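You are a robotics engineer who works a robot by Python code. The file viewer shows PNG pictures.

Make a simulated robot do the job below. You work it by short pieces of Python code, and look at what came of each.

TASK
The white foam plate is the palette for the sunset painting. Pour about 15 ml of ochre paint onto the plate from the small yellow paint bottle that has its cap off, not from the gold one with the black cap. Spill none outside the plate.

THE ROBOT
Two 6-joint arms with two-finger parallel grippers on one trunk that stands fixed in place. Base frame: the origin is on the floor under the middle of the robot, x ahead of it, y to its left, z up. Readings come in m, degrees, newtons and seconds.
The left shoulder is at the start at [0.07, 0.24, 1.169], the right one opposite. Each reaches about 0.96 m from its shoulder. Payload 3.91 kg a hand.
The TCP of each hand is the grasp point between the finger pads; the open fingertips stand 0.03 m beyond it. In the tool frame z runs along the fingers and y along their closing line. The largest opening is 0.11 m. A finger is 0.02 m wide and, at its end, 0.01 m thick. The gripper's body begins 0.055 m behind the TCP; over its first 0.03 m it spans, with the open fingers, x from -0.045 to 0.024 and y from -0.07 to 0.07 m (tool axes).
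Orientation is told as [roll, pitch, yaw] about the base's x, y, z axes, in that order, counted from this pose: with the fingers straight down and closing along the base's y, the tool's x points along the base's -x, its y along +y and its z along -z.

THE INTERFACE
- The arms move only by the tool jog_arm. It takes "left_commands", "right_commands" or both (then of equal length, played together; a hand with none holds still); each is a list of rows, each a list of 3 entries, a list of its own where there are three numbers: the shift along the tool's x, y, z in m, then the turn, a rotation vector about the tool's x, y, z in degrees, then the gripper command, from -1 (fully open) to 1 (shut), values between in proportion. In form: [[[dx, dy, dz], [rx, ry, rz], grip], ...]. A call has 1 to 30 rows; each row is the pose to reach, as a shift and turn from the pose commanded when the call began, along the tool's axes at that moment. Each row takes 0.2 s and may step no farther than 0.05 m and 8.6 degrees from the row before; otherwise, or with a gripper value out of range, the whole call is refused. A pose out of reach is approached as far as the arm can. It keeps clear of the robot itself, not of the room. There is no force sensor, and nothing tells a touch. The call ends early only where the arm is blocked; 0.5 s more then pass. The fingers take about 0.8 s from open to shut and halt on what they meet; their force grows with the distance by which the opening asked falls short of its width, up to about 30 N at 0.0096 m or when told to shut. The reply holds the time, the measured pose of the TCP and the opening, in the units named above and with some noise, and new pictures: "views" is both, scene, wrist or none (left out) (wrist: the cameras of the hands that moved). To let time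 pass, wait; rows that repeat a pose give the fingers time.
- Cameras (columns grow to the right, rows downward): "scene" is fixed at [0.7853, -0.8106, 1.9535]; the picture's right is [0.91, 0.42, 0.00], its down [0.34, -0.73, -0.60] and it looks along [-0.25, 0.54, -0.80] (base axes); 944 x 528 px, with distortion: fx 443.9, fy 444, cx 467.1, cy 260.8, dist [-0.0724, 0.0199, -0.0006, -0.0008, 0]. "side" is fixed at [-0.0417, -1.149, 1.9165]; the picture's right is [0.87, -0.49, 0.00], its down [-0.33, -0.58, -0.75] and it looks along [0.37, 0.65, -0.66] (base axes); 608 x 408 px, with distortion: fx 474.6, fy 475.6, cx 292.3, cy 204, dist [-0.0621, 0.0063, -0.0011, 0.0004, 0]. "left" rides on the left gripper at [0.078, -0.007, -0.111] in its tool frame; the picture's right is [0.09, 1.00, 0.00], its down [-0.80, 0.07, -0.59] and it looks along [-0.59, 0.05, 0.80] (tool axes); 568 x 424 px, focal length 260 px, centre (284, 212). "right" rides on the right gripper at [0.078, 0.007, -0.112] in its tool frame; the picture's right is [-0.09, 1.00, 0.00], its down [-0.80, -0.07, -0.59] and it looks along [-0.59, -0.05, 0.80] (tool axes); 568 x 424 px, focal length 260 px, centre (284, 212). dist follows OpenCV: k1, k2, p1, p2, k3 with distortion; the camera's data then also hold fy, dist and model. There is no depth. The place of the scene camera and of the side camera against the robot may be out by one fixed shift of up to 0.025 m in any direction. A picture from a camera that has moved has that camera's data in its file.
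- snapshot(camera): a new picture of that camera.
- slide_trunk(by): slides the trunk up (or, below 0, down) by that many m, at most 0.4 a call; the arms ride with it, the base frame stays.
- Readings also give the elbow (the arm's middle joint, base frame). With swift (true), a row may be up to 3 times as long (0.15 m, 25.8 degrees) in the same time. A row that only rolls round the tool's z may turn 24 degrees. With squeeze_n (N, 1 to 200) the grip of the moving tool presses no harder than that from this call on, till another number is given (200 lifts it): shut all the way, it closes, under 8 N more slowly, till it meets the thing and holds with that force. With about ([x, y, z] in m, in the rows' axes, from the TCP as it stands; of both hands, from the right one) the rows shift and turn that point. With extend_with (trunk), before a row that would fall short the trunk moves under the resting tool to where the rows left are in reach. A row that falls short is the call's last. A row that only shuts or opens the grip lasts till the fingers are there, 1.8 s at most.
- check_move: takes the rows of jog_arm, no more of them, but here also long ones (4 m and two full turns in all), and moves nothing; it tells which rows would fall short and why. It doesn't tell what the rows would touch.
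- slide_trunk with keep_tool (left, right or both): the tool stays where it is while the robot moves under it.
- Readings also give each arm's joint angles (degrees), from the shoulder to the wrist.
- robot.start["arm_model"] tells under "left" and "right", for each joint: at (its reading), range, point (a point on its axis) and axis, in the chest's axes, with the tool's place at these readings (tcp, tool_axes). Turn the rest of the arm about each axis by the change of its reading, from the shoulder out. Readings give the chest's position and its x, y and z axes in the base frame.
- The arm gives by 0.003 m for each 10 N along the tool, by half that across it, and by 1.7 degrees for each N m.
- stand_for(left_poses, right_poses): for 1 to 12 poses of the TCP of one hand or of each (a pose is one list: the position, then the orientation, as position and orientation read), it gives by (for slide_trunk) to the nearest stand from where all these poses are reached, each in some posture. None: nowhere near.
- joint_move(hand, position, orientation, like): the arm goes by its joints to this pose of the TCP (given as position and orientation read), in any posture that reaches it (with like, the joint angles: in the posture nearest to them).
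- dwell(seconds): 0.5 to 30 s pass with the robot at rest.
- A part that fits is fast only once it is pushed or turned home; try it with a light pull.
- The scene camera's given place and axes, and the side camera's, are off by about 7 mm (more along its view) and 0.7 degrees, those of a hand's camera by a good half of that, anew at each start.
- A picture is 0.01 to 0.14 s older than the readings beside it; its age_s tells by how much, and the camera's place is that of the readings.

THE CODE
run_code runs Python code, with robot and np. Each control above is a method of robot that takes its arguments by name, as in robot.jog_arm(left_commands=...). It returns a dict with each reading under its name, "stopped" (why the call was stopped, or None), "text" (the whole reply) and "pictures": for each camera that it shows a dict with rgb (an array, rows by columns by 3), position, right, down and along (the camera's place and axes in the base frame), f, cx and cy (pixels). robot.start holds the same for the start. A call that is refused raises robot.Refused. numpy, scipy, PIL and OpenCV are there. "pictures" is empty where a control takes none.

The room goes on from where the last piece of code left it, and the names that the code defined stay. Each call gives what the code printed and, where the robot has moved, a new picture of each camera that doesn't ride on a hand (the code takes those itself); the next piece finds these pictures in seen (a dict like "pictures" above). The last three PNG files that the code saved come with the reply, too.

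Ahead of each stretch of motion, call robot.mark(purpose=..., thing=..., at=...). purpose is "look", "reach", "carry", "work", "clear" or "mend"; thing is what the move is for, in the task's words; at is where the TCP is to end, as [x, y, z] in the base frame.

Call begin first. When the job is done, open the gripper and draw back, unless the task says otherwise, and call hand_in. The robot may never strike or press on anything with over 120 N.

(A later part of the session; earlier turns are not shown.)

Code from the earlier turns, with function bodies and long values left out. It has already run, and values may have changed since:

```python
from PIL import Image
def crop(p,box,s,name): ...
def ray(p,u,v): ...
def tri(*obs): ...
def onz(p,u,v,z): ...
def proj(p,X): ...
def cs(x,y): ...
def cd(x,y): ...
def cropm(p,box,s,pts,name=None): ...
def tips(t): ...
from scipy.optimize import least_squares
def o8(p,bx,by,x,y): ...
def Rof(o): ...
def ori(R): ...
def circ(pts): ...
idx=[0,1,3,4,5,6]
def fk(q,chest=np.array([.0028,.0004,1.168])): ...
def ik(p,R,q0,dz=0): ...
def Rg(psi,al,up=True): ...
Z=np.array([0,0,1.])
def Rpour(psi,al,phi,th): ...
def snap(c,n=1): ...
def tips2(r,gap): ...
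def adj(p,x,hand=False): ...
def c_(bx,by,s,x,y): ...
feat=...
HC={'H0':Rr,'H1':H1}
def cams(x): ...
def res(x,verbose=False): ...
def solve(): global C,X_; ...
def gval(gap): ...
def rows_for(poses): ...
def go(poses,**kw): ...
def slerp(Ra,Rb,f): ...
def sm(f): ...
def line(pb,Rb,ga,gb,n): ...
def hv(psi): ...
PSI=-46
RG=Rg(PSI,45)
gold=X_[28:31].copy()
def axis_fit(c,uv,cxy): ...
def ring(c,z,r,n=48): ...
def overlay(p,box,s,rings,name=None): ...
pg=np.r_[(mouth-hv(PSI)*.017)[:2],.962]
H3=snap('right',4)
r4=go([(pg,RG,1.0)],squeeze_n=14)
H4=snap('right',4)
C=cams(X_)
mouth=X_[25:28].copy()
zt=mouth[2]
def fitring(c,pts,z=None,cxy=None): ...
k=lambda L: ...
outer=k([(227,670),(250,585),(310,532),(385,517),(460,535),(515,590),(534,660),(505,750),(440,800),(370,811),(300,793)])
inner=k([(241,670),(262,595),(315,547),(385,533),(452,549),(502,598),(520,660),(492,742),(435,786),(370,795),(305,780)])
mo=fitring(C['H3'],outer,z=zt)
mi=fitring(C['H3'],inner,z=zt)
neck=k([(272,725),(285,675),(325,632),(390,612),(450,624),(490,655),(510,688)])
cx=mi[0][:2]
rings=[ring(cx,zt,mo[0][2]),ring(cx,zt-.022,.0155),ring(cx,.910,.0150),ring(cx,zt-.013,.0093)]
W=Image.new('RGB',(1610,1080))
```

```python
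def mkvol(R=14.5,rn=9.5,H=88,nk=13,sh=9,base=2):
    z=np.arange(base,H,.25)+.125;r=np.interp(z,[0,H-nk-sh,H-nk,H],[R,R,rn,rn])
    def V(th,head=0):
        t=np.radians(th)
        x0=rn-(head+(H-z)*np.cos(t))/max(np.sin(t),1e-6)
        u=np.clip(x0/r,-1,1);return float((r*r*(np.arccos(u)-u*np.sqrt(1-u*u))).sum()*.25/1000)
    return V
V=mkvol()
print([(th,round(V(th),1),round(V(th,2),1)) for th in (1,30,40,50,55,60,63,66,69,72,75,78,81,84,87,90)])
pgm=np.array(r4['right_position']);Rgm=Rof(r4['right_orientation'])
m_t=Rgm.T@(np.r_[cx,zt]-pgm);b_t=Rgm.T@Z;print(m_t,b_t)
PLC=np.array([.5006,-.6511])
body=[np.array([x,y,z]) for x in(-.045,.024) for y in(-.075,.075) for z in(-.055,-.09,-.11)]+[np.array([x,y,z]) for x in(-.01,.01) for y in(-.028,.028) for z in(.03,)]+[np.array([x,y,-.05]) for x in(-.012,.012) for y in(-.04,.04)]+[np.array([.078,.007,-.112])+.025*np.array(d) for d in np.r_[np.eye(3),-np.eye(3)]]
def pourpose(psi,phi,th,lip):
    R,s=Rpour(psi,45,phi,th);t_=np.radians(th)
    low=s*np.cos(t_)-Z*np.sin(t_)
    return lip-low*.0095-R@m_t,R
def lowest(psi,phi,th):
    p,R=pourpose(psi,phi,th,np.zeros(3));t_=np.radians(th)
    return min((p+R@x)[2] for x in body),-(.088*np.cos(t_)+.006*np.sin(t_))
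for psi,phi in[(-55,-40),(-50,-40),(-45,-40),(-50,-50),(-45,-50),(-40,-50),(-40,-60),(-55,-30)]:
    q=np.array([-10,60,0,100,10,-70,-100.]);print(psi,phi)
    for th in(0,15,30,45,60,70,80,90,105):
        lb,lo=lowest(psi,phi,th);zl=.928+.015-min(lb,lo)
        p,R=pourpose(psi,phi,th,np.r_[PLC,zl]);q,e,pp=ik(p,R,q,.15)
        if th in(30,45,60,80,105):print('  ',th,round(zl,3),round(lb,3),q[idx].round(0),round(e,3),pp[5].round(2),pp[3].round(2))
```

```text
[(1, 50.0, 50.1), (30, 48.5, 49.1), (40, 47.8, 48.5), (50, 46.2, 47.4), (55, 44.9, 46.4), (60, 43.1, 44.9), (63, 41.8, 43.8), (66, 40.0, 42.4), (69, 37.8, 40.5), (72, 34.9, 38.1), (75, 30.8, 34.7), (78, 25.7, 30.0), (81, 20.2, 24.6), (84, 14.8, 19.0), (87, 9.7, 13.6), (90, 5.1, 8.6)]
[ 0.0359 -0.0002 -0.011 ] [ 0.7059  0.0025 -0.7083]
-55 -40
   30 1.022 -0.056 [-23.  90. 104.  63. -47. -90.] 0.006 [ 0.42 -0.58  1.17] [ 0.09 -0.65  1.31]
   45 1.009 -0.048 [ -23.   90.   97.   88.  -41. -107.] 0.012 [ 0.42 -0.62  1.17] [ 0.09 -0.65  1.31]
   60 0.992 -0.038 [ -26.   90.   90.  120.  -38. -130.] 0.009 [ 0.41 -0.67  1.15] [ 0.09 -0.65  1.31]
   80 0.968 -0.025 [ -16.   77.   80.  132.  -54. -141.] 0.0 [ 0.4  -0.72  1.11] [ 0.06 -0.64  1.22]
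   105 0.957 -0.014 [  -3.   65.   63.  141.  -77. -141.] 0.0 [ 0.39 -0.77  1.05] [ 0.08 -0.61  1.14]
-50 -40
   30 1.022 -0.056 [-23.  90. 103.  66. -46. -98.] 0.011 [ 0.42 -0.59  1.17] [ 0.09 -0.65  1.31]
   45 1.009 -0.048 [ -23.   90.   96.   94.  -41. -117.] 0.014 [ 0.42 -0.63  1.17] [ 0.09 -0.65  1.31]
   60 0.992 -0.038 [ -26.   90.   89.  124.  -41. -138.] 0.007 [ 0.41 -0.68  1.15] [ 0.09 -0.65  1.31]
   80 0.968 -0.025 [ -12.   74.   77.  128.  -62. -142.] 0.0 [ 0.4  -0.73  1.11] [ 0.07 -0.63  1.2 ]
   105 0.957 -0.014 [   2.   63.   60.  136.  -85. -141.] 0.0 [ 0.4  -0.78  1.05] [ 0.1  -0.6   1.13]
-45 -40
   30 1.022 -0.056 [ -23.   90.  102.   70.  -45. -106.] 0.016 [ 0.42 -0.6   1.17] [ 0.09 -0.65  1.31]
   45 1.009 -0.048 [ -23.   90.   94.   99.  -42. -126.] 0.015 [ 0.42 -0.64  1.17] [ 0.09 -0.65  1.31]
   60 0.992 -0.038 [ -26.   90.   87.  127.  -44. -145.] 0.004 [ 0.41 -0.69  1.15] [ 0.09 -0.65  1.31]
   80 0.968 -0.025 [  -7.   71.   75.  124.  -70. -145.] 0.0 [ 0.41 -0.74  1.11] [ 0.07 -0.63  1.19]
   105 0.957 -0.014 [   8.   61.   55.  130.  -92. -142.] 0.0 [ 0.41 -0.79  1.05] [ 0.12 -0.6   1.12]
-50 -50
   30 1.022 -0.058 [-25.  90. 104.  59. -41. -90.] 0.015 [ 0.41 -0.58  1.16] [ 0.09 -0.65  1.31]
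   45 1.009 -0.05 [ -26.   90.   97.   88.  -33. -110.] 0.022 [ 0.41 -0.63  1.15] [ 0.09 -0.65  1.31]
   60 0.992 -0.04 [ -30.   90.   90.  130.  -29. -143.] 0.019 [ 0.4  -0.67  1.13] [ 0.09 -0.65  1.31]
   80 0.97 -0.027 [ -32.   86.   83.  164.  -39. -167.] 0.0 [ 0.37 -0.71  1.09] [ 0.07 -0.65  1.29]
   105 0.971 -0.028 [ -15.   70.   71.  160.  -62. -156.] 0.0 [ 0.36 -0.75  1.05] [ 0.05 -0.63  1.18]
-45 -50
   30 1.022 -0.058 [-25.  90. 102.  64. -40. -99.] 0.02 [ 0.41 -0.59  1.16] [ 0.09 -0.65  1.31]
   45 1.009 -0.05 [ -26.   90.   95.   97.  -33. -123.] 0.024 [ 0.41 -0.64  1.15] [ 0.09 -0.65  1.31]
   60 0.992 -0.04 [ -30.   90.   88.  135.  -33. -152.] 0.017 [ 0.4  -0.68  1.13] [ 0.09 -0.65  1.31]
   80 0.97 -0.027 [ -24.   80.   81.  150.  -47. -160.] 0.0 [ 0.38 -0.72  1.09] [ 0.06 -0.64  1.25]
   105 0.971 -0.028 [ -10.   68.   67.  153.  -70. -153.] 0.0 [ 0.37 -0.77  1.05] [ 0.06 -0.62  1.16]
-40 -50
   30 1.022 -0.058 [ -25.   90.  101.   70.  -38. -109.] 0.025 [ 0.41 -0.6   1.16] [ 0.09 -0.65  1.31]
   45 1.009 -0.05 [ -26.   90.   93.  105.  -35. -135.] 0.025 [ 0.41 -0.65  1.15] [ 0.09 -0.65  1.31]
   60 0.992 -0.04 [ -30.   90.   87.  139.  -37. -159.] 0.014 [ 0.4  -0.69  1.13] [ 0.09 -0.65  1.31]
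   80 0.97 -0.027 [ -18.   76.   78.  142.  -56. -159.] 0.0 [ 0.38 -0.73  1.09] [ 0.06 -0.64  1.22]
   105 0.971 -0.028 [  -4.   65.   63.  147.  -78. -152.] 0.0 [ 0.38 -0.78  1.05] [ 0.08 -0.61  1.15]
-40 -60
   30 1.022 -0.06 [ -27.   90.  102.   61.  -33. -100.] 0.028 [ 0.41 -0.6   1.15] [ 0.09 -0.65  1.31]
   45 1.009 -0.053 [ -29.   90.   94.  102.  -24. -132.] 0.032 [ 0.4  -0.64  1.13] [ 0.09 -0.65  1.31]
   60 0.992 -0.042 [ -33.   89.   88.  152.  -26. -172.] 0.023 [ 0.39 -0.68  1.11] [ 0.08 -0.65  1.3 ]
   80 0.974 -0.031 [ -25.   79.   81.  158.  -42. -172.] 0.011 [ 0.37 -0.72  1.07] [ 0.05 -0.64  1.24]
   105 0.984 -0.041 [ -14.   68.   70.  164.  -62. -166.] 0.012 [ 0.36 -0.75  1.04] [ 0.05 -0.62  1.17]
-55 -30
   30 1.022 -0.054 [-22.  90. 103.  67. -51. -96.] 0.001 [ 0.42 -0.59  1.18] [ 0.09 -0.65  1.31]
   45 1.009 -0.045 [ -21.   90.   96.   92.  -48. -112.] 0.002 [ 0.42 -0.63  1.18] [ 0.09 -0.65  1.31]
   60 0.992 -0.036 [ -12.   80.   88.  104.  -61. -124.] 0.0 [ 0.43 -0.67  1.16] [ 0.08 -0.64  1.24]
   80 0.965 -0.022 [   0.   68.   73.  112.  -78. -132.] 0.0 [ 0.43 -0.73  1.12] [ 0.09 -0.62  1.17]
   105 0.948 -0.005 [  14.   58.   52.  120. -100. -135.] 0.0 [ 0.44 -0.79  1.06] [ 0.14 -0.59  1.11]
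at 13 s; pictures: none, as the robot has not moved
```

```python
LIP=PLC+[.006,.006]
def zlip(psi,phi,th):
    lb,lo=lowest(psi,phi,th);return max(.928+.012-min(lb,lo),.962)
for psi,phi in[(-65,-40),(-65,-30),(-60,-35),(-60,-30),(-55,-30),(-60,-25),(-55,-25),(-70,-30),(-70,-40)]:
    q=np.array([-10,60,0,100,10,-70,-100.]);out=[]
    for th in(0,15,30,45,55,65,75,85,100):
        p,R=pourpose(psi,phi,th,np.r_[LIP,zlip(psi,phi,th)]);q,e,pp=ik(p,R,q,.15);out.append(q[idx])
    o=np.array(out);print(psi,phi,'J2',o[:,1].round(0),'J5',o[:,3].round(0),'J6',o[:,4].round(0))
```

```text
-65 -40 J2 [53. 62. 73. 89. 90. 90. 83. 77. 72.] J5 [ 10.  31.  51.  76.  95. 120. 131. 138. 149.] J6 [-90. -82. -67. -41. -34. -31. -37. -45. -56.]
-65 -30 J2 [53. 62. 71. 77. 78. 76. 72. 69. 64.] J5 [ 11.  32.  54.  75.  90. 102. 111. 118. 128.] J6 [-90. -85. -74. -62. -58. -59. -64. -70. -81.]
-60 -35 J2 [57. 66. 76. 86. 86. 81. 75. 71. 66.] J5 [ 14.  35.  57.  82. 100. 110. 117. 124. 133.] J6 [-85. -78. -64. -48. -44. -50. -57. -65. -76.]
-60 -30 J2 [57. 66. 74. 79. 78. 75. 70. 67. 62.] J5 [ 14.  36.  58.  79.  92. 102. 109. 116. 123.] J6 [-85. -79. -69. -60. -59. -63. -70. -77. -88.]
-55 -30 J2 [61. 71. 79. 82. 78. 74. 69. 65. 60.] J5 [ 18.  40.  62.  84.  95. 102. 108. 113. 119.] J6 [-80. -73. -62. -57. -61. -68. -75. -83. -95.]
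-60 -25 J2 [57. 66. 72. 75. 74. 71. 67. 63. 59.] J5 [ 14.  36.  58.  77.  88.  96. 103. 108. 114.] J6 [-85. -81. -73. -69. -70. -75. -81. -88. -99.]
-55 -25 J2 [61. 70. 76. 77. 74. 70. 65. 62. 57.] J5 [ 18.  40.  61.  80.  90.  96. 101. 105. 110.] J6 [ -79.  -74.  -68.  -67.  -72.  -78.  -86.  -94. -106.]
-70 -30 J2 [50. 58. 67. 75. 78. 77. 74. 71. 67.] J5 [  7.  29.  50.  71.  86. 100. 111. 121. 132.] J6 [-94. -90. -79. -65. -58. -56. -58. -63. -73.]
-70 -40 J2 [50. 59. 69. 81. 90. 90. 89. 81. 74.] J5 [  7.  28.  47.  68.  88. 113. 140. 144. 155.] J6 [-94. -87. -73. -51. -33. -28. -28. -37. -48.]
at 13 s; pictures: none, as the robot has not moved
```

```python
from math import comb
PS,PH=-58,-30
def ppose(th): return pourpose(PS,PH,th,np.r_[LIP,zlip(PS,PH,th)])
def bez(Ps,u): n=len(Ps)-1;return sum(comb(n,i)*u**i*(1-u)**(n-i)*np.array(p) for i,p in enumerate(Ps))
def arc(Ps,fs):
    us=np.linspace(0,1,400);pts=np.array([bez(Ps,u) for u in us]);L=np.r_[0,np.cumsum(np.linalg.norm(np.diff(pts,axis=0),axis=1))]
    return [bez(Ps,np.interp(f*L[-1],L,us)) for f in fs],L[-1]
def trap(n,a=.3,b=.3):
    tt=(np.arange(n)+.5)/n;v=np.minimum(1,np.minimum(tt/a,(1-tt)/b));return np.cumsum(v)/v.sum()
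pe,Re=ppose(42)
Ps=[pg,pg+[-.012,.004,.10],[.84,-.22,1.09],[.55,-.42,1.07],pe]
fs=trap(26,.35,.3);pts,L=arc(Ps,fs);print(L)
carry=[]
for i,(p,f) in enumerate(zip(pts,fs)):
    psi=PSI+(PS-PSI)*sm(np.clip((f-.2)/.6,0,1));th=42*sm(np.clip((i+1-14)/12,0,1))
    carry.append((p,Rpour(psi,45,PH,th)[0],1.0))
q=np.array(r4['right_joint angles'])
for p,R,g in carry:
    q,e,pp=ik(p,R,q,.15);bot=p+R@(m_t-b_t*.088)
    print(p.round(3),'bot',bot.round(3),'dgold',round(np.linalg.norm(bot[:2]-gold[:2]),3),'dpot',round(np.linalg.norm(bot[:2]-[.65,-.556]),3),'wr',pp[5].round(3),'el',pp[3].round(2),q[idx].round(0),round(e,4))
print(robot.check_move(right_commands=rows_for(carry))['text'])
```

```text
0.6182102682016096
[ 0.872 -0.213  0.964] bot [ 0.884 -0.226  0.909] dgold 0.034 dpot 0.405 wr [ 0.778 -0.117  1.098] el [ 0.42 -0.17  1.12] [  57.  -10.   32.  -44.  -66. -117.] 0.0
[ 0.871 -0.213  0.97 ] bot [ 0.883 -0.225  0.915] dgold 0.034 dpot 0.405 wr [ 0.778 -0.116  1.104] el [ 0.42 -0.17  1.12] [  57.  -10.   34.  -44.  -67. -118.] 0.0
[ 0.869 -0.213  0.979] bot [ 0.882 -0.225  0.924] dgold 0.035 dpot 0.404 wr [ 0.776 -0.116  1.114] el [ 0.42 -0.17  1.11] [  57.  -10.   36.  -44.  -68. -119.] 0.0
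[ 0.867 -0.213  0.993] bot [ 0.879 -0.225  0.938] dgold 0.036 dpot 0.402 wr [ 0.774 -0.116  1.127] el [ 0.42 -0.17  1.11] [  56.  -10.   39.  -43.  -70. -121.] 0.0
[ 0.862 -0.214  1.009] bot [ 0.874 -0.227  0.954] dgold 0.038 dpot 0.398 wr [ 0.769 -0.118  1.144] el [ 0.41 -0.17  1.1 ] [  55.  -10.   44.  -43.  -73. -124.] 0.0
[ 0.852 -0.219  1.027] bot [ 0.865 -0.232  0.972] dgold 0.043 dpot 0.389 wr [ 0.759 -0.123  1.162] el [ 0.41 -0.17  1.09] [  53.  -10.   50.  -42.  -76. -127.] 0.0
[ 0.835 -0.229  1.043] bot [ 0.848 -0.242  0.988] dgold 0.054 dpot 0.371 wr [ 0.742 -0.133  1.177] el [ 0.4  -0.17  1.08] [  51.  -10.   58.  -41.  -79. -131.] 0.0
[ 0.813 -0.245  1.054] bot [ 0.826 -0.257  0.999] dgold 0.075 dpot 0.347 wr [ 0.72  -0.148  1.188] el [ 0.38 -0.17  1.06] [  48.   -9.   66.  -40.  -83. -135.] 0.0
[ 0.787 -0.264  1.061] bot [ 0.8   -0.276  1.006] dgold 0.103 dpot 0.317 wr [ 0.694 -0.167  1.195] el [ 0.37 -0.18  1.04] [  44.   -8.   74.  -39.  -86. -138.] 0.0
[ 0.76  -0.285  1.064] bot [ 0.772 -0.298  1.009] dgold 0.135 dpot 0.285 wr [ 0.668 -0.187  1.198] el [ 0.35 -0.2   1.02] [  41.   -6.   81.  -37.  -89. -141.] 0.0
[ 0.733 -0.308  1.065] bot [ 0.745 -0.321  1.01 ] dgold 0.169 dpot 0.254 wr [ 0.643 -0.208  1.199] el [ 0.34 -0.21  1.01] [  38.   -4.   87.  -36.  -91. -142.] 0.0
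[ 0.706 -0.331  1.064] bot [ 0.718 -0.344  1.01 ] dgold 0.203 dpot 0.222 wr [ 0.619 -0.228  1.199] el [ 0.32 -0.23  0.99] [  35.   -2.   93.  -34.  -94. -143.] 0.0
[ 0.68  -0.355  1.062] bot [ 0.691 -0.368  1.008] dgold 0.238 dpot 0.192 wr [ 0.596 -0.25   1.197] el [ 0.31 -0.25  0.98] [  32.    1.   97.  -32.  -97. -143.] 0.0
[ 0.655 -0.379  1.06 ] bot [ 0.666 -0.393  1.005] dgold 0.272 dpot 0.164 wr [ 0.574 -0.272  1.194] el [ 0.29 -0.28  0.97] [  29.    5.  102.  -30.  -99. -142.] 0.0
[ 0.63  -0.404  1.056] bot [ 0.641 -0.417  1.001] dgold 0.306 dpot 0.139 wr [ 0.553 -0.296  1.192] el [ 0.27 -0.31  0.97] [  27.   10.  105.  -25. -101. -139.] 0.0
[ 0.606 -0.429  1.051] bot [ 0.616 -0.441  0.995] dgold 0.339 dpot 0.12 wr [ 0.532 -0.325  1.191] el [ 0.25 -0.35  0.97] [  24.   16.  108.  -18. -104. -135.] 0.0
[ 0.584 -0.456  1.045] bot [ 0.593 -0.464  0.989] dgold 0.371 dpot 0.108 wr [ 0.512 -0.359  1.192] el [ 0.23 -0.4   0.97] [  21.   23.  110.   -8. -106. -129.] 0.0
[ 0.562 -0.483  1.039] bot [ 0.572 -0.487  0.982] dgold 0.402 dpot 0.104 wr [ 0.492 -0.397  1.193] el [ 0.2  -0.46  0.99] [  18.   32.  112.    5. -106. -121.] 0.0
[ 0.543 -0.51   1.032] bot [ 0.552 -0.509  0.975] dgold 0.431 dpot 0.108 wr [ 0.473 -0.437  1.193] el [ 0.16 -0.52  1.03] [  14.   42.  112.   20. -102. -113.] 0.0
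[ 0.528 -0.534  1.025] bot [ 0.537 -0.528  0.968] dgold 0.455 dpot 0.116 wr [ 0.459 -0.476  1.192] el [ 0.13 -0.56  1.07] [   9.   52.  111.   33.  -95. -106.] 0.0
[ 0.516 -0.555  1.018] bot [ 0.525 -0.544  0.962] dgold 0.474 dpot 0.125 wr [ 0.448 -0.513  1.19 ] el [ 0.1  -0.6   1.12] [   4.   61.  109.   44.  -86. -102.] 0.0
[ 0.508 -0.573  1.013] bot [ 0.517 -0.557  0.958] dgold 0.488 dpot 0.133 wr [ 0.44  -0.545  1.188] el [ 0.09 -0.62  1.16] [  -1.   68.  106.   55.  -77. -100.] 0.0
[ 0.502 -0.587  1.008] bot [ 0.511 -0.567  0.954] dgold 0.499 dpot 0.14 wr [ 0.435 -0.572  1.185] el [ 0.08 -0.63  1.2 ] [  -6.   74.  103.   63.  -69. -101.] 0.0
[ 0.499 -0.597  1.004] bot [ 0.507 -0.574  0.952] dgold 0.506 dpot 0.144 wr [ 0.431 -0.593  1.182] el [ 0.08 -0.64  1.23] [  -9.   77.  101.   70.  -63. -102.] 0.0
[ 0.497 -0.603  1.002] bot [ 0.505 -0.578  0.951] dgold 0.51 dpot 0.146 wr [ 0.43  -0.606  1.18 ] el [ 0.08 -0.64  1.24] [ -11.   79.   99.   75.  -60. -104.] 0.0
[ 0.496 -0.605  1.001] bot [ 0.505 -0.579  0.95 ] dgold 0.512 dpot 0.147 wr [ 0.429 -0.611  1.179] el [ 0.08 -0.64  1.24] [ -12.   80.   98.   77.  -59. -105.] 0.0
every row is in reach
at 13 s; pictures: scene, side
```

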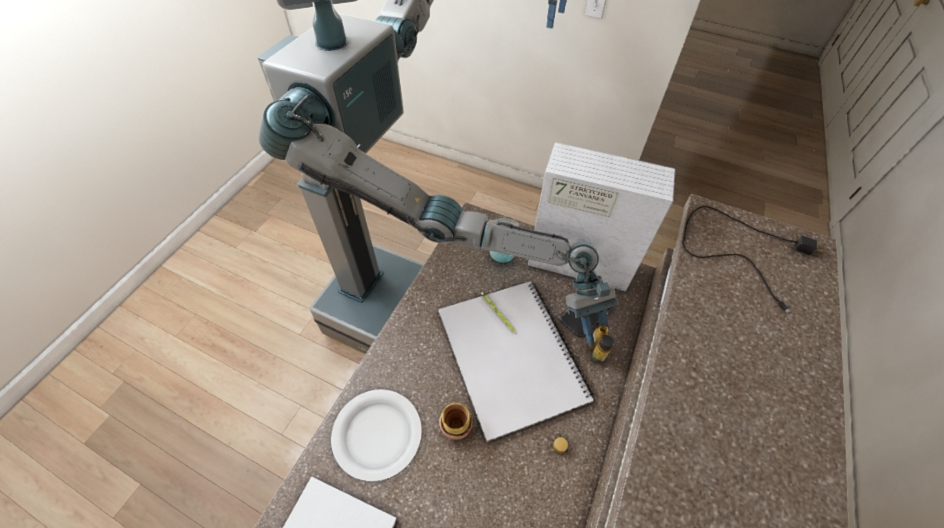

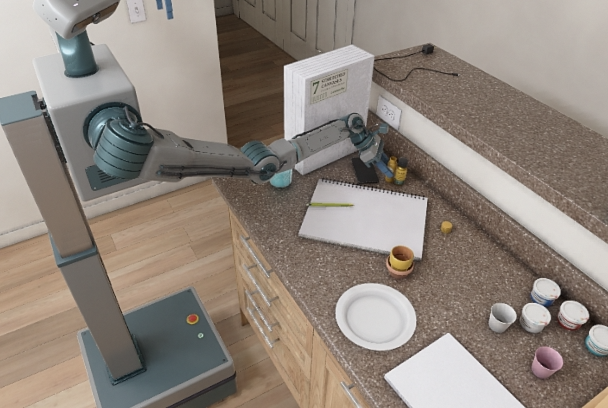

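```python
robot.mark(purpose='carry',thing='small yellow paint bottle with its cap off',at=pe.round(4).tolist())
r5=go(carry)
log=[]
def look(tag,r,n=2):
    h=snap('right',n);hc=adj(h,X_[12:18],True)
    R=Rof(r['right_orientation']);th=np.degrees(np.arccos((R@b_t)[2]))
    log.append((tag,r['time_s'],th,hc,r));print('tilt',round(th,2))
    Image.fromarray(h['rgb']).resize((1136,848),Image.BICUBIC).save('a.png')
    crop(h,(230,110,330,210),9,'b.png')
    return hc
H5=look('42',r5,3)
```

```text
t 19.8 stopped None pos [0.4969, -0.6036, 1.0008] err [ 0.0007  0.0013 -0.0004] [0.01 0.09 0.04] gap 0.0297 q [-12.1, 80.6, 0.0, 98.6, 77.5, -58.6, -105.0] chest 1.3189
tilt 42.0
at 20 s; pictures: scene, side, a.png, b.png
```

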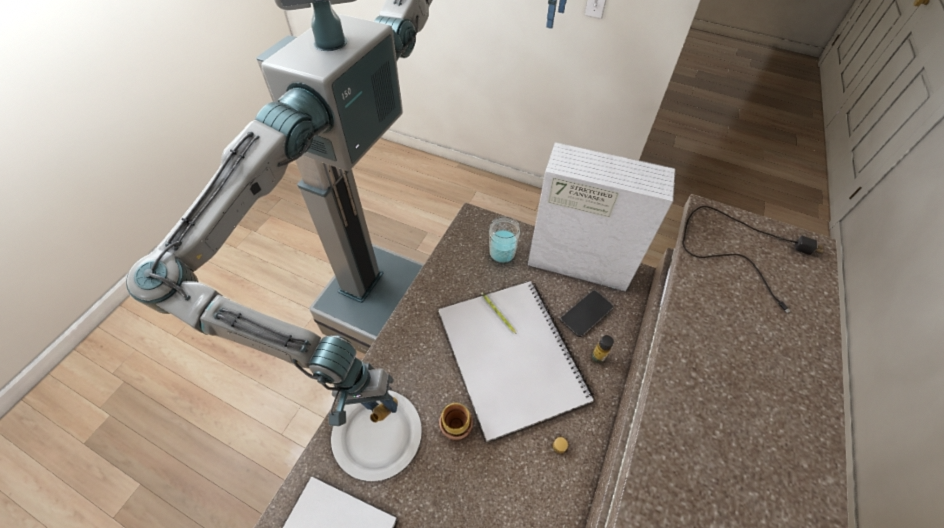

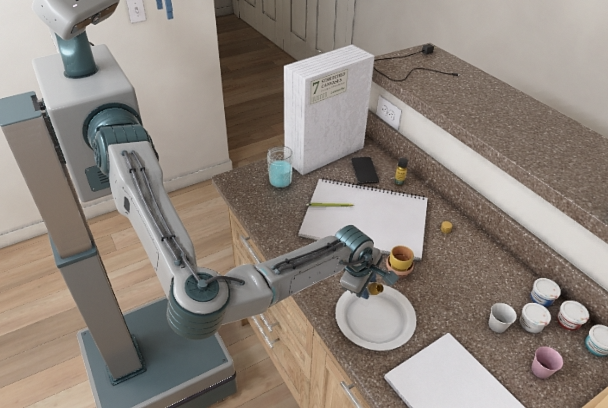

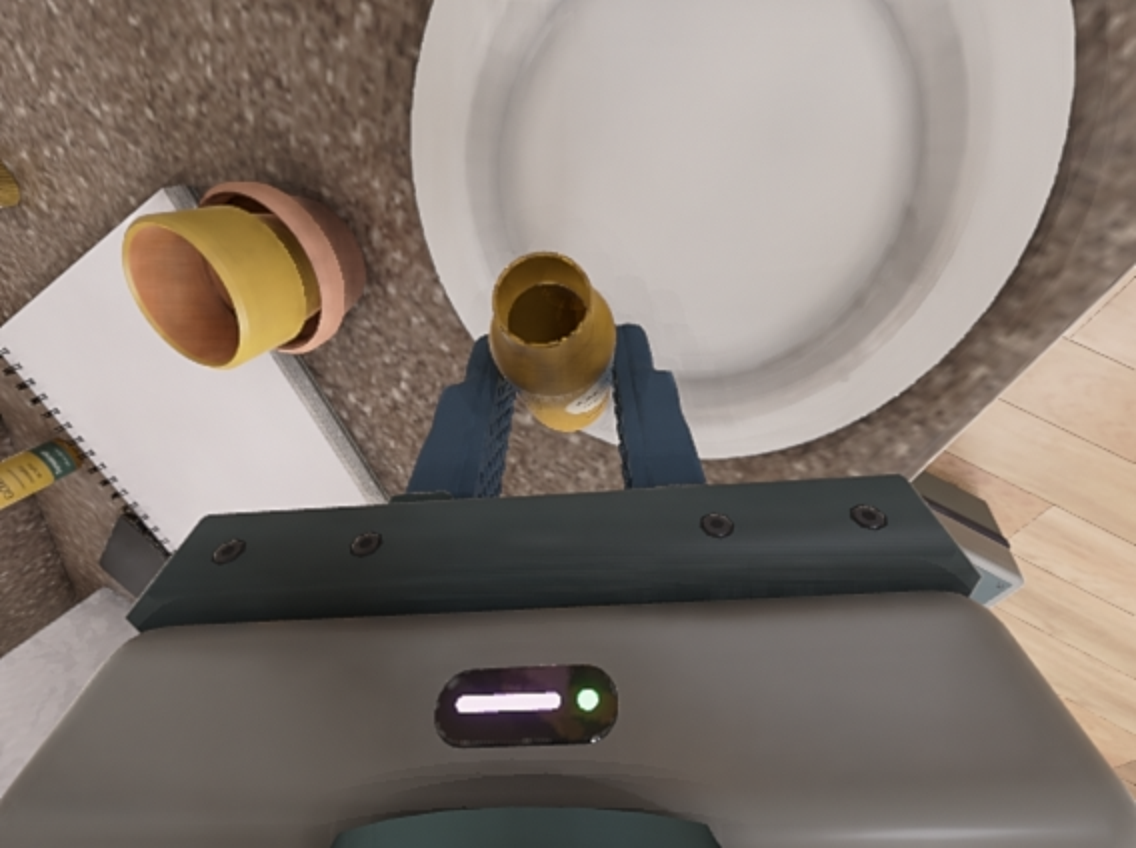

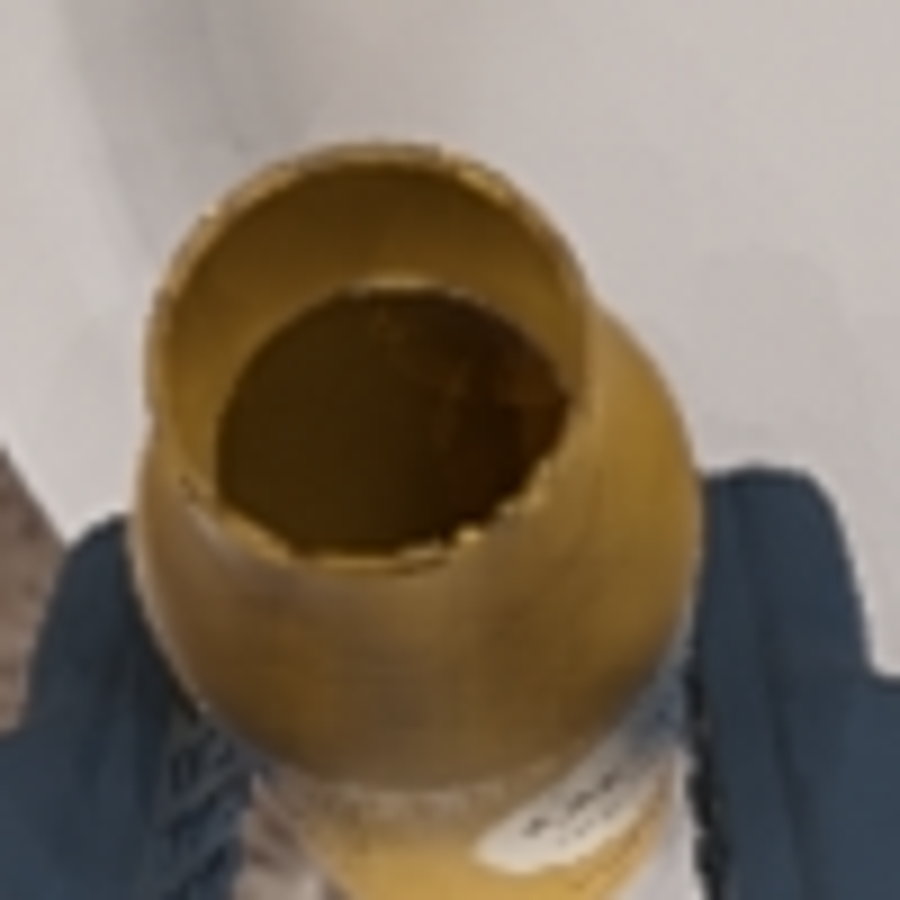

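```python
TH=42
def tilt(th,n):
    global TH
    poses=[(*ppose(TH+(th-TH)*f),1.0) for f in (trap(n) if n>2 else np.arange(1,n+1)/n)]
    r=go(poses);TH=th;return r
robot.mark(purpose='work',thing='pour ochre paint onto the white foam plate',at=ppose(80)[0].round(4).tolist())
r6=tilt(62,8)
H6=look('62',r6,3)
```

```text
t 22.1 stopped None pos [0.4961, -0.6044, 0.9935] err [-0.0001  0.0001  0.0007] [-0.11 -0.12  0.09] gap 0.0297 q [-9.0, 76.8, 0.0, 88.2, 101.1, -61.9, -120.1] chest 1.3189
tilt 61.87
at 22 s; pictures: scene, side, a.png, b.png
```

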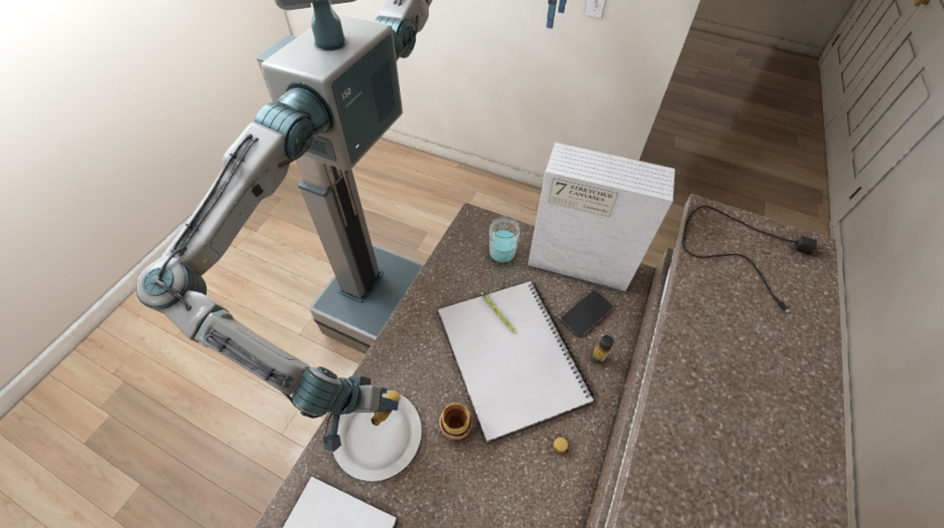

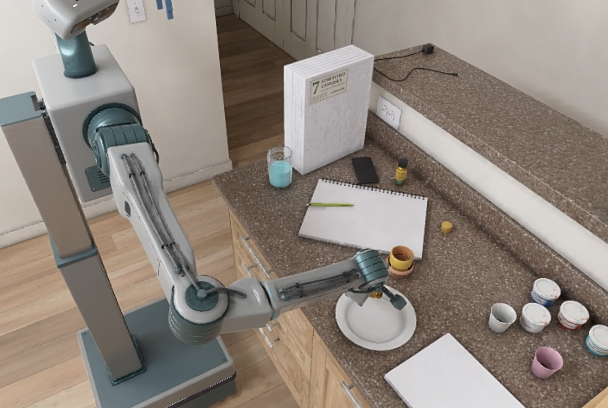

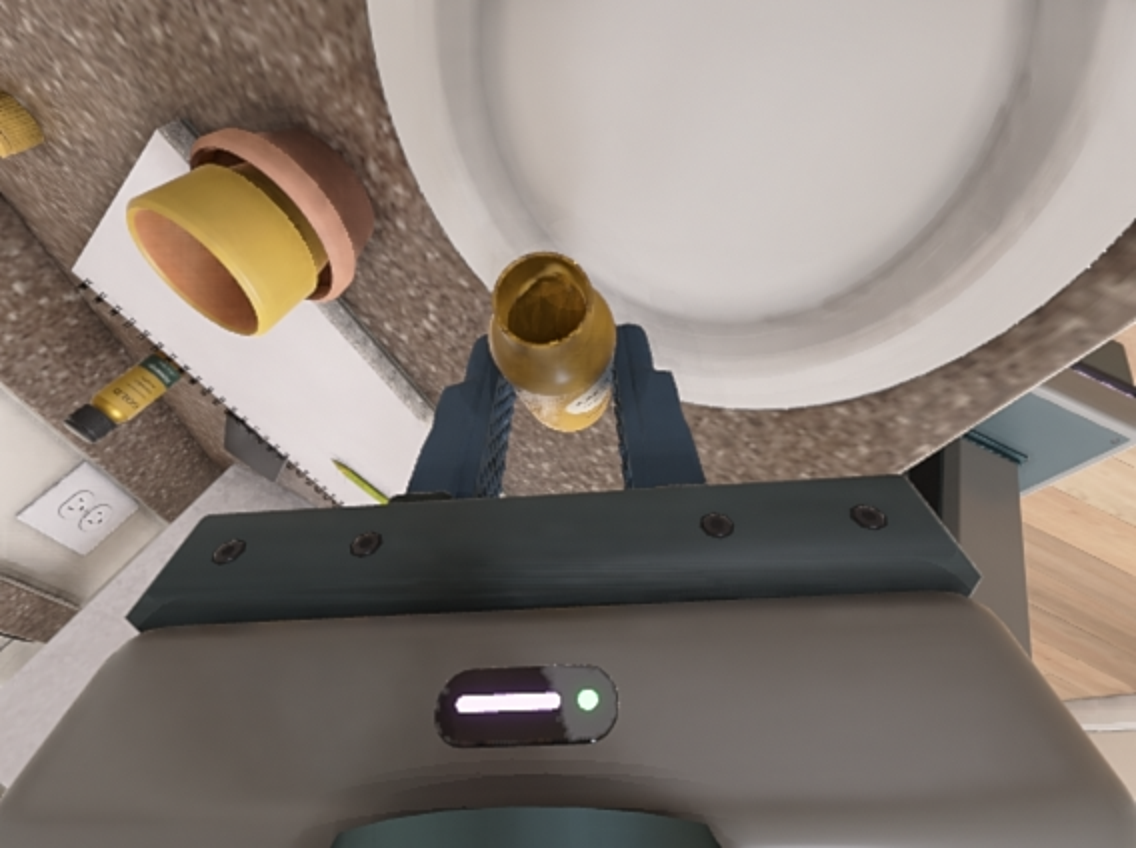

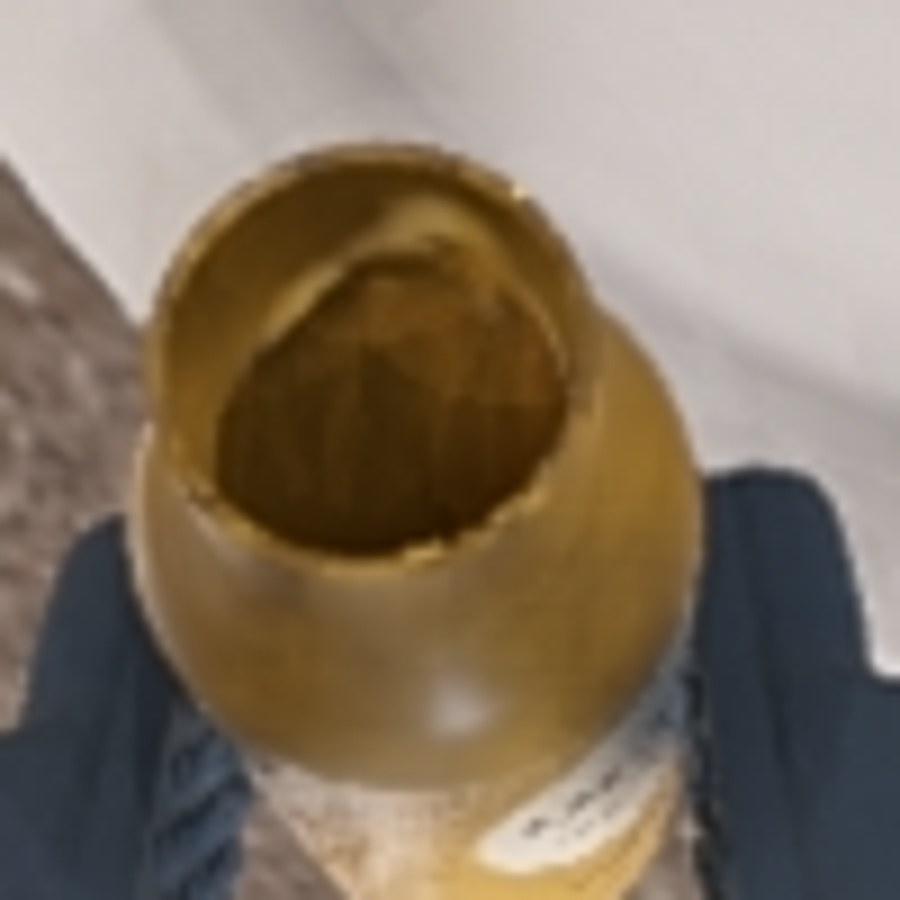

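```python
# mouth position in the tool frame from the picture taken while gripping
def bottle_frame(r):
    p=np.array(r['right_position']);R=Rof(r['right_orientation']);b=R@b_t;m=p+R@m_t
    dn=-Z+b*b[2];dn/=np.linalg.norm(dn);return m,b,dn,np.cross(b,dn)
def camfor(h,r):
    # camera tied rigidly to the same reading
    c=C['H4'];R=Rof(r['right_orientation']);p=np.array(r['right_position']);T=R@Rgm.T
    q=dict(h);q['position']=p+T@(c['position']-pgm)
    for k in('right','down','along'):q[k]=T@c[k]
    return q
k4=lambda L:[c_(210,40,6,*p) for p in L]
mo4=fitring(C['H4'],k4([(217,668),(242,580),(300,528),(372,515),(448,533),(503,590),(522,660),(495,748),(430,797),(362,808),(292,789)]),z=zt);print(mo4)
m_t=Rgm.T@(np.r_[mo4[0][:2],zt]-pgm);print(m_t)
def levelcurve(r,head,rn=.0095):
    m,b,dn,sd=bottle_frame(r);zl=(m+dn*rn)[2]+head;out=[]
    for a in np.linspace(-2.2,2.2,60):
        e=m+rn*(dn*np.cos(a)+sd*np.sin(a));d=(e[2]-zl)/b[2]
        if -.0001<=d<=.0135: out.append(e-b*d)
    return np.array(out)
def neckview(h,r,heads,name,gam=.6):
    c=camfor(h,r);c['rgb']=(255*(h['rgb']/255.)**gam).astype(np.uint8)
    m,b,dn,sd=bottle_frame(r);a=np.linspace(0,2*np.pi,60)[:,None]
    rg=[m+.0106*(dn*np.cos(a)+sd*np.sin(a))]+[x for x in(levelcurve(r,hd) for hd in heads) if len(x)>1]
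    W=Image.new('RGB',(1680,840));W.paste(overlay(c,(242,118,302,178),14,[]),(0,0));W.paste(overlay(c,(242,118,302,178),14,rg),(840,0));W.save(name)
neckview(H6,r6,[-.001,-.003,-.005],'a.png')
H6b=snap('right',4);neckview(H6b,r6,[-.001,-.003,-.005],'b.png')
print([(hd,round(V(61.9,hd),1)) for hd in(0,-1,-2,-3,-4,-5,-6)])
```

```text
(array([ 0.885 , -0.2247,  0.0105]), np.float64(0.00014792091388136612))
[ 0.0362 -0.0014 -0.0108]
[(0, 42.3), (-1, 41.3), (-2, 40.2), (-3, 39.2), (-4, 38.1), (-5, 37.0), (-6, 35.8)]
at 24 s; pictures: a.png, b.png
```

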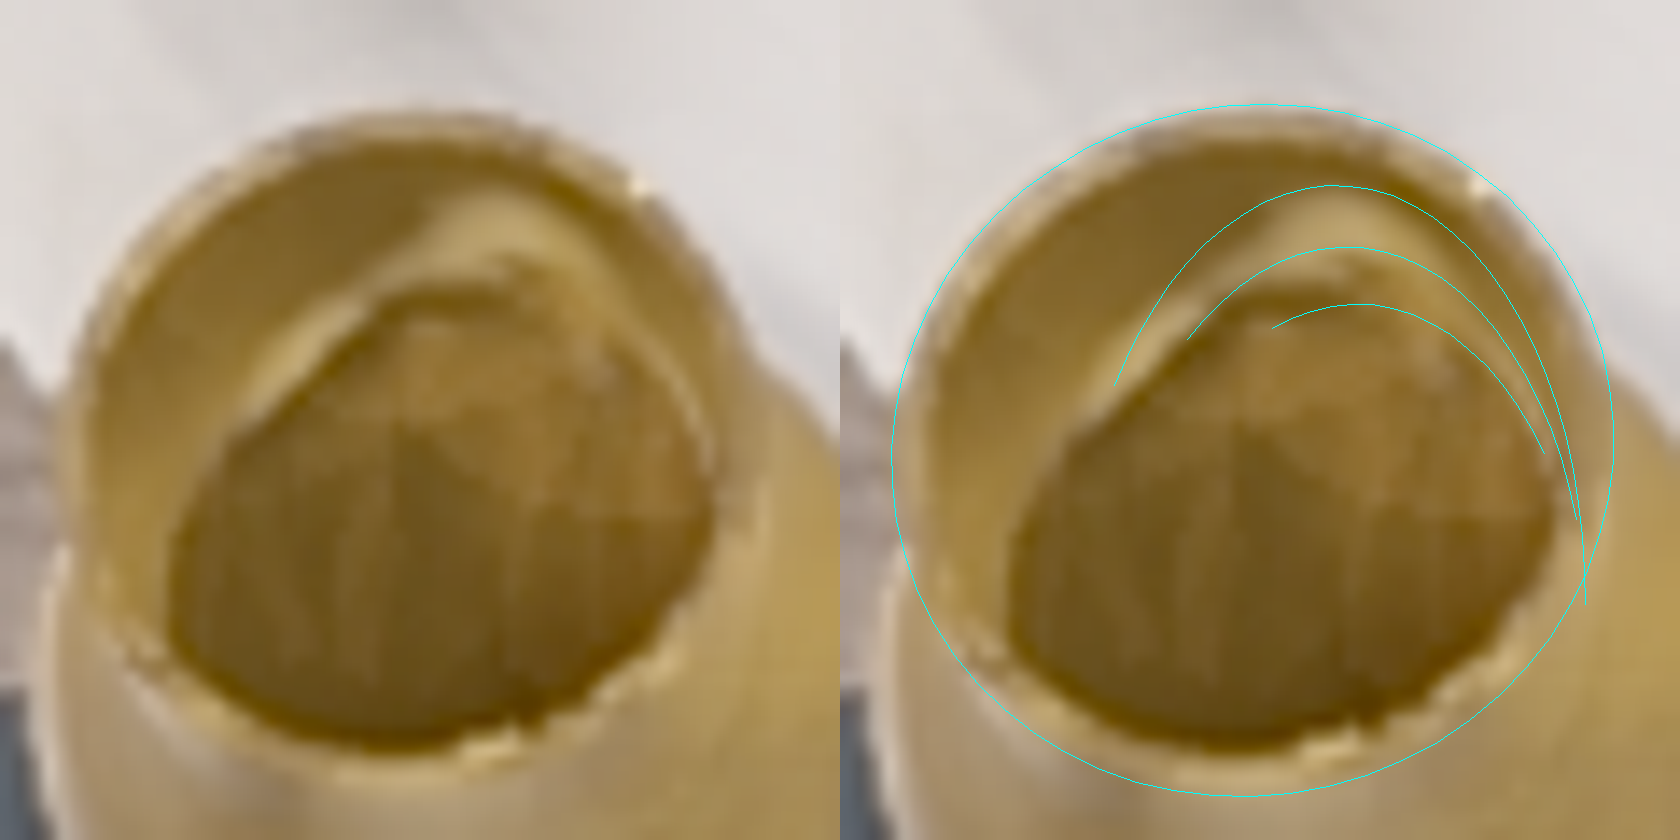

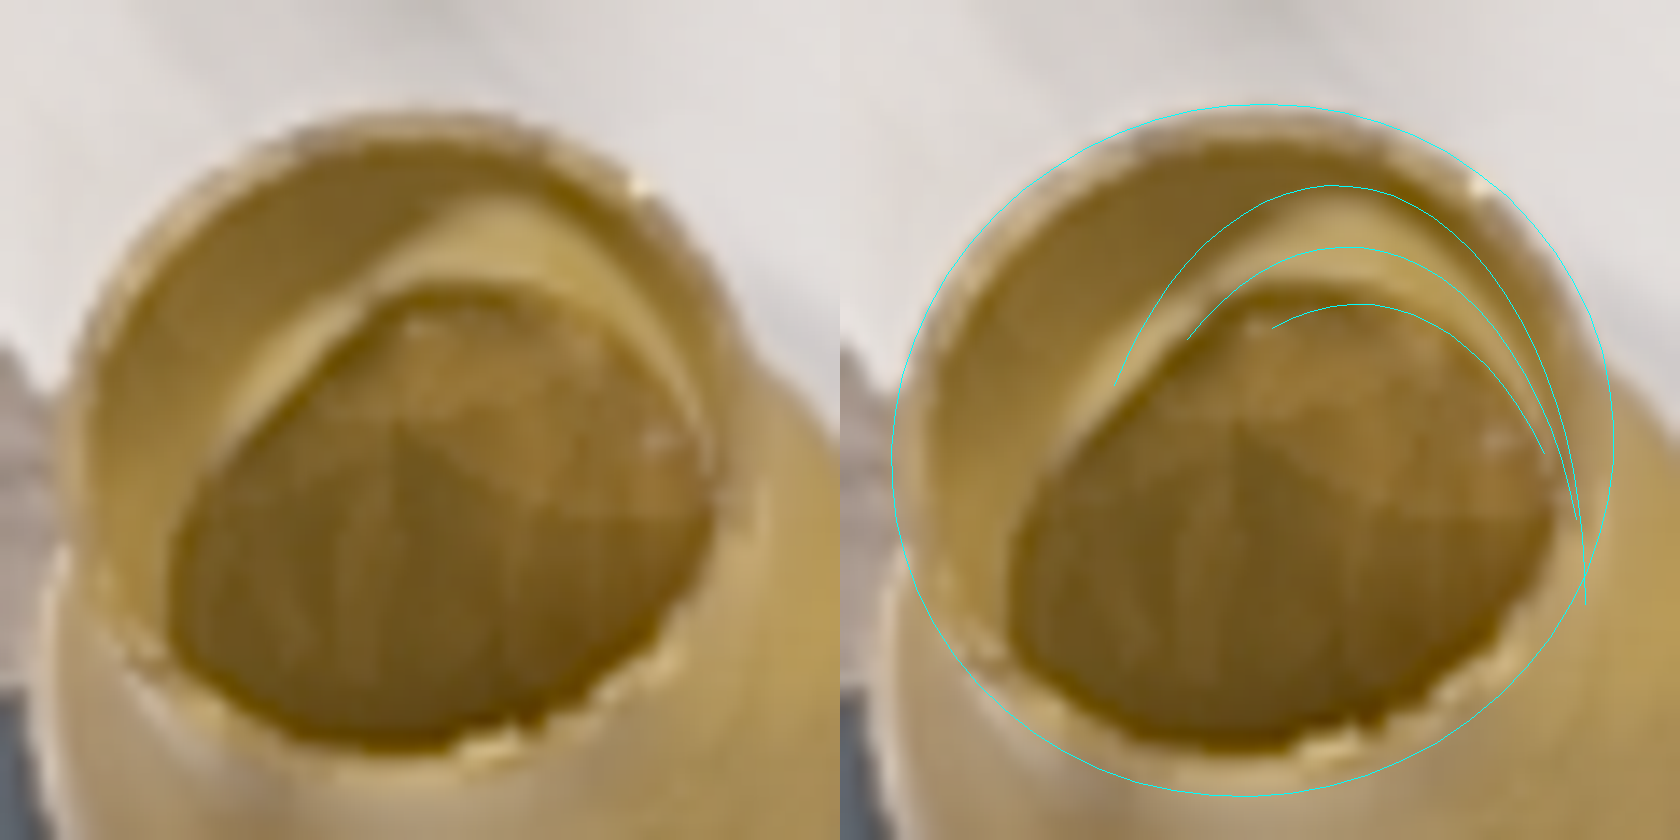

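```python
r7=tilt(70,6)
H7=look('70',r7,1)
neckview(H7,r7,[0,-.001,-.002,-.003],'b.png')
```

```text
t 28.1 stopped None pos [0.4951, -0.6045, 0.9883] err [0.     0.0014 0.0011] [-0.02  0.09  0.1 ] gap 0.0297 q [-5.7, 73.1, 0.0, 82.9, 107.0, -67.2, -124.8] chest 1.3189
tilt 69.96
at 28 s; pictures: scene, side, a.png, b.png
```

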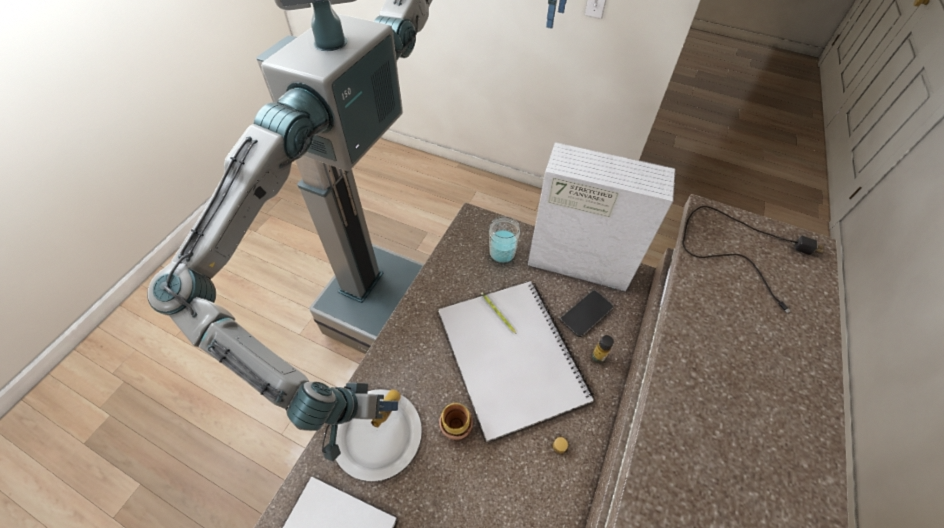

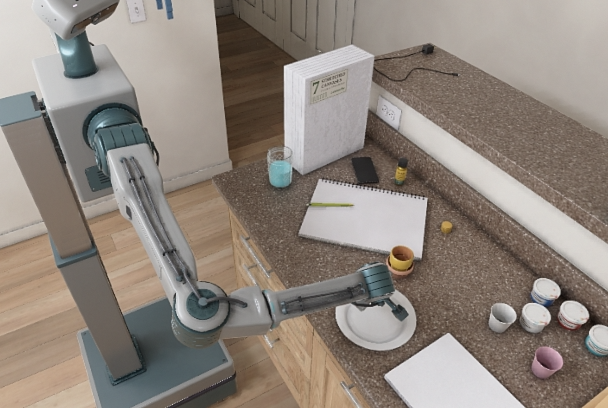

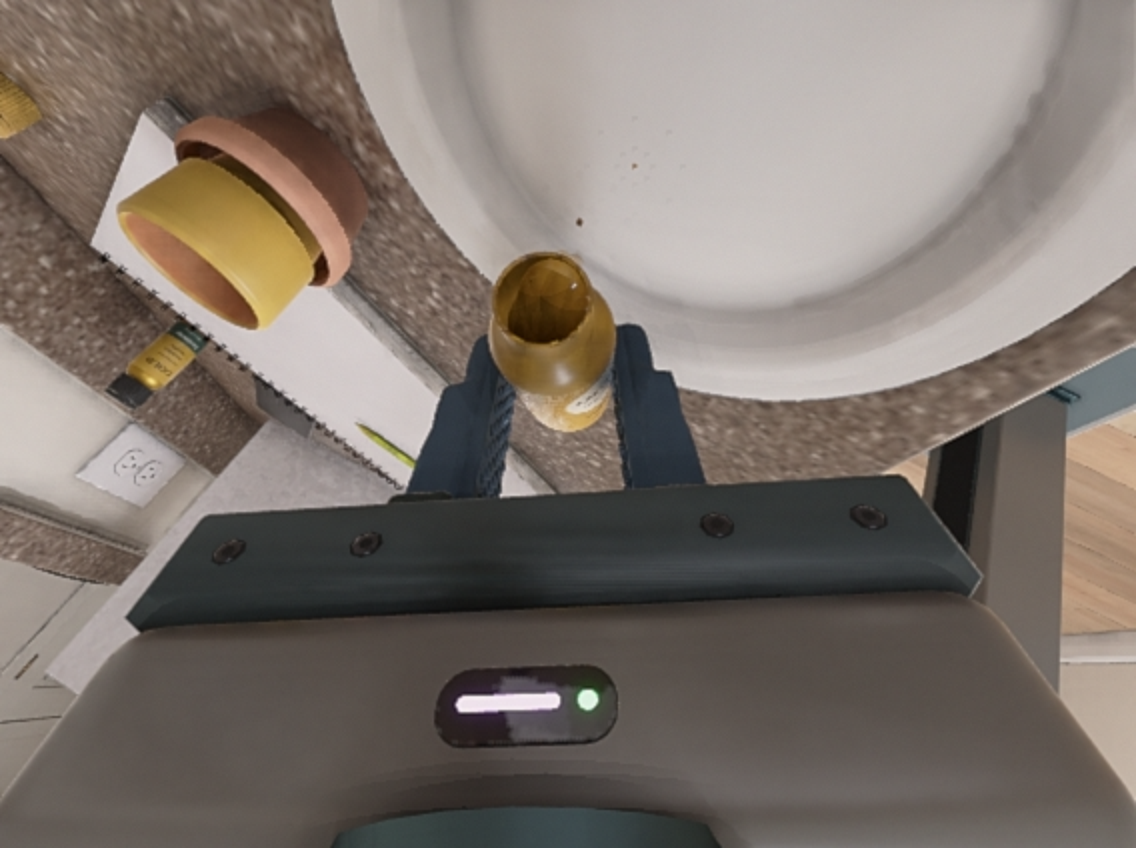

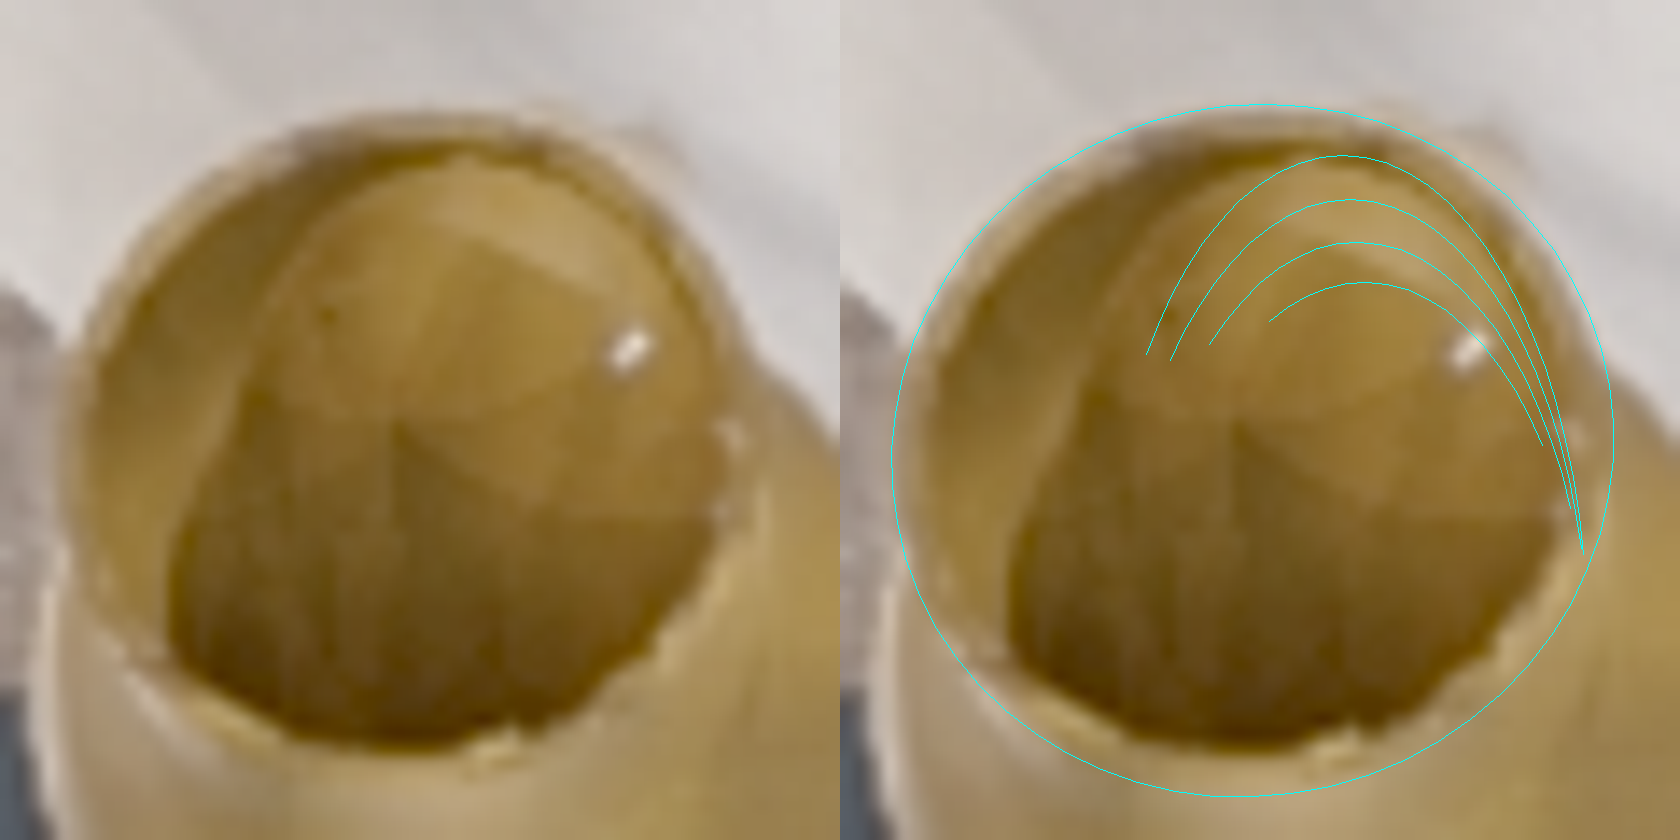

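```python
ims=[]
r=robot.dwell(seconds=1.0);print(r['time_s']);h=snap('right',1);ims.append(h);log.append(('70b',r['time_s'],70,h,r))
Image.fromarray(h['rgb']).resize((1136,848),Image.BICUBIC).save('a.png')
neckview(h,r7,[0,.001,.002,.003],'b.png')
print([(hd,round(V(70,hd),1)) for hd in(0,1,2,3)])
```

```text
31.2
[(0, 37.0), (1, 38.4), (2, 39.8), (3, 41.1)]
at 31 s; pictures: scene, side, a.png, b.png
```

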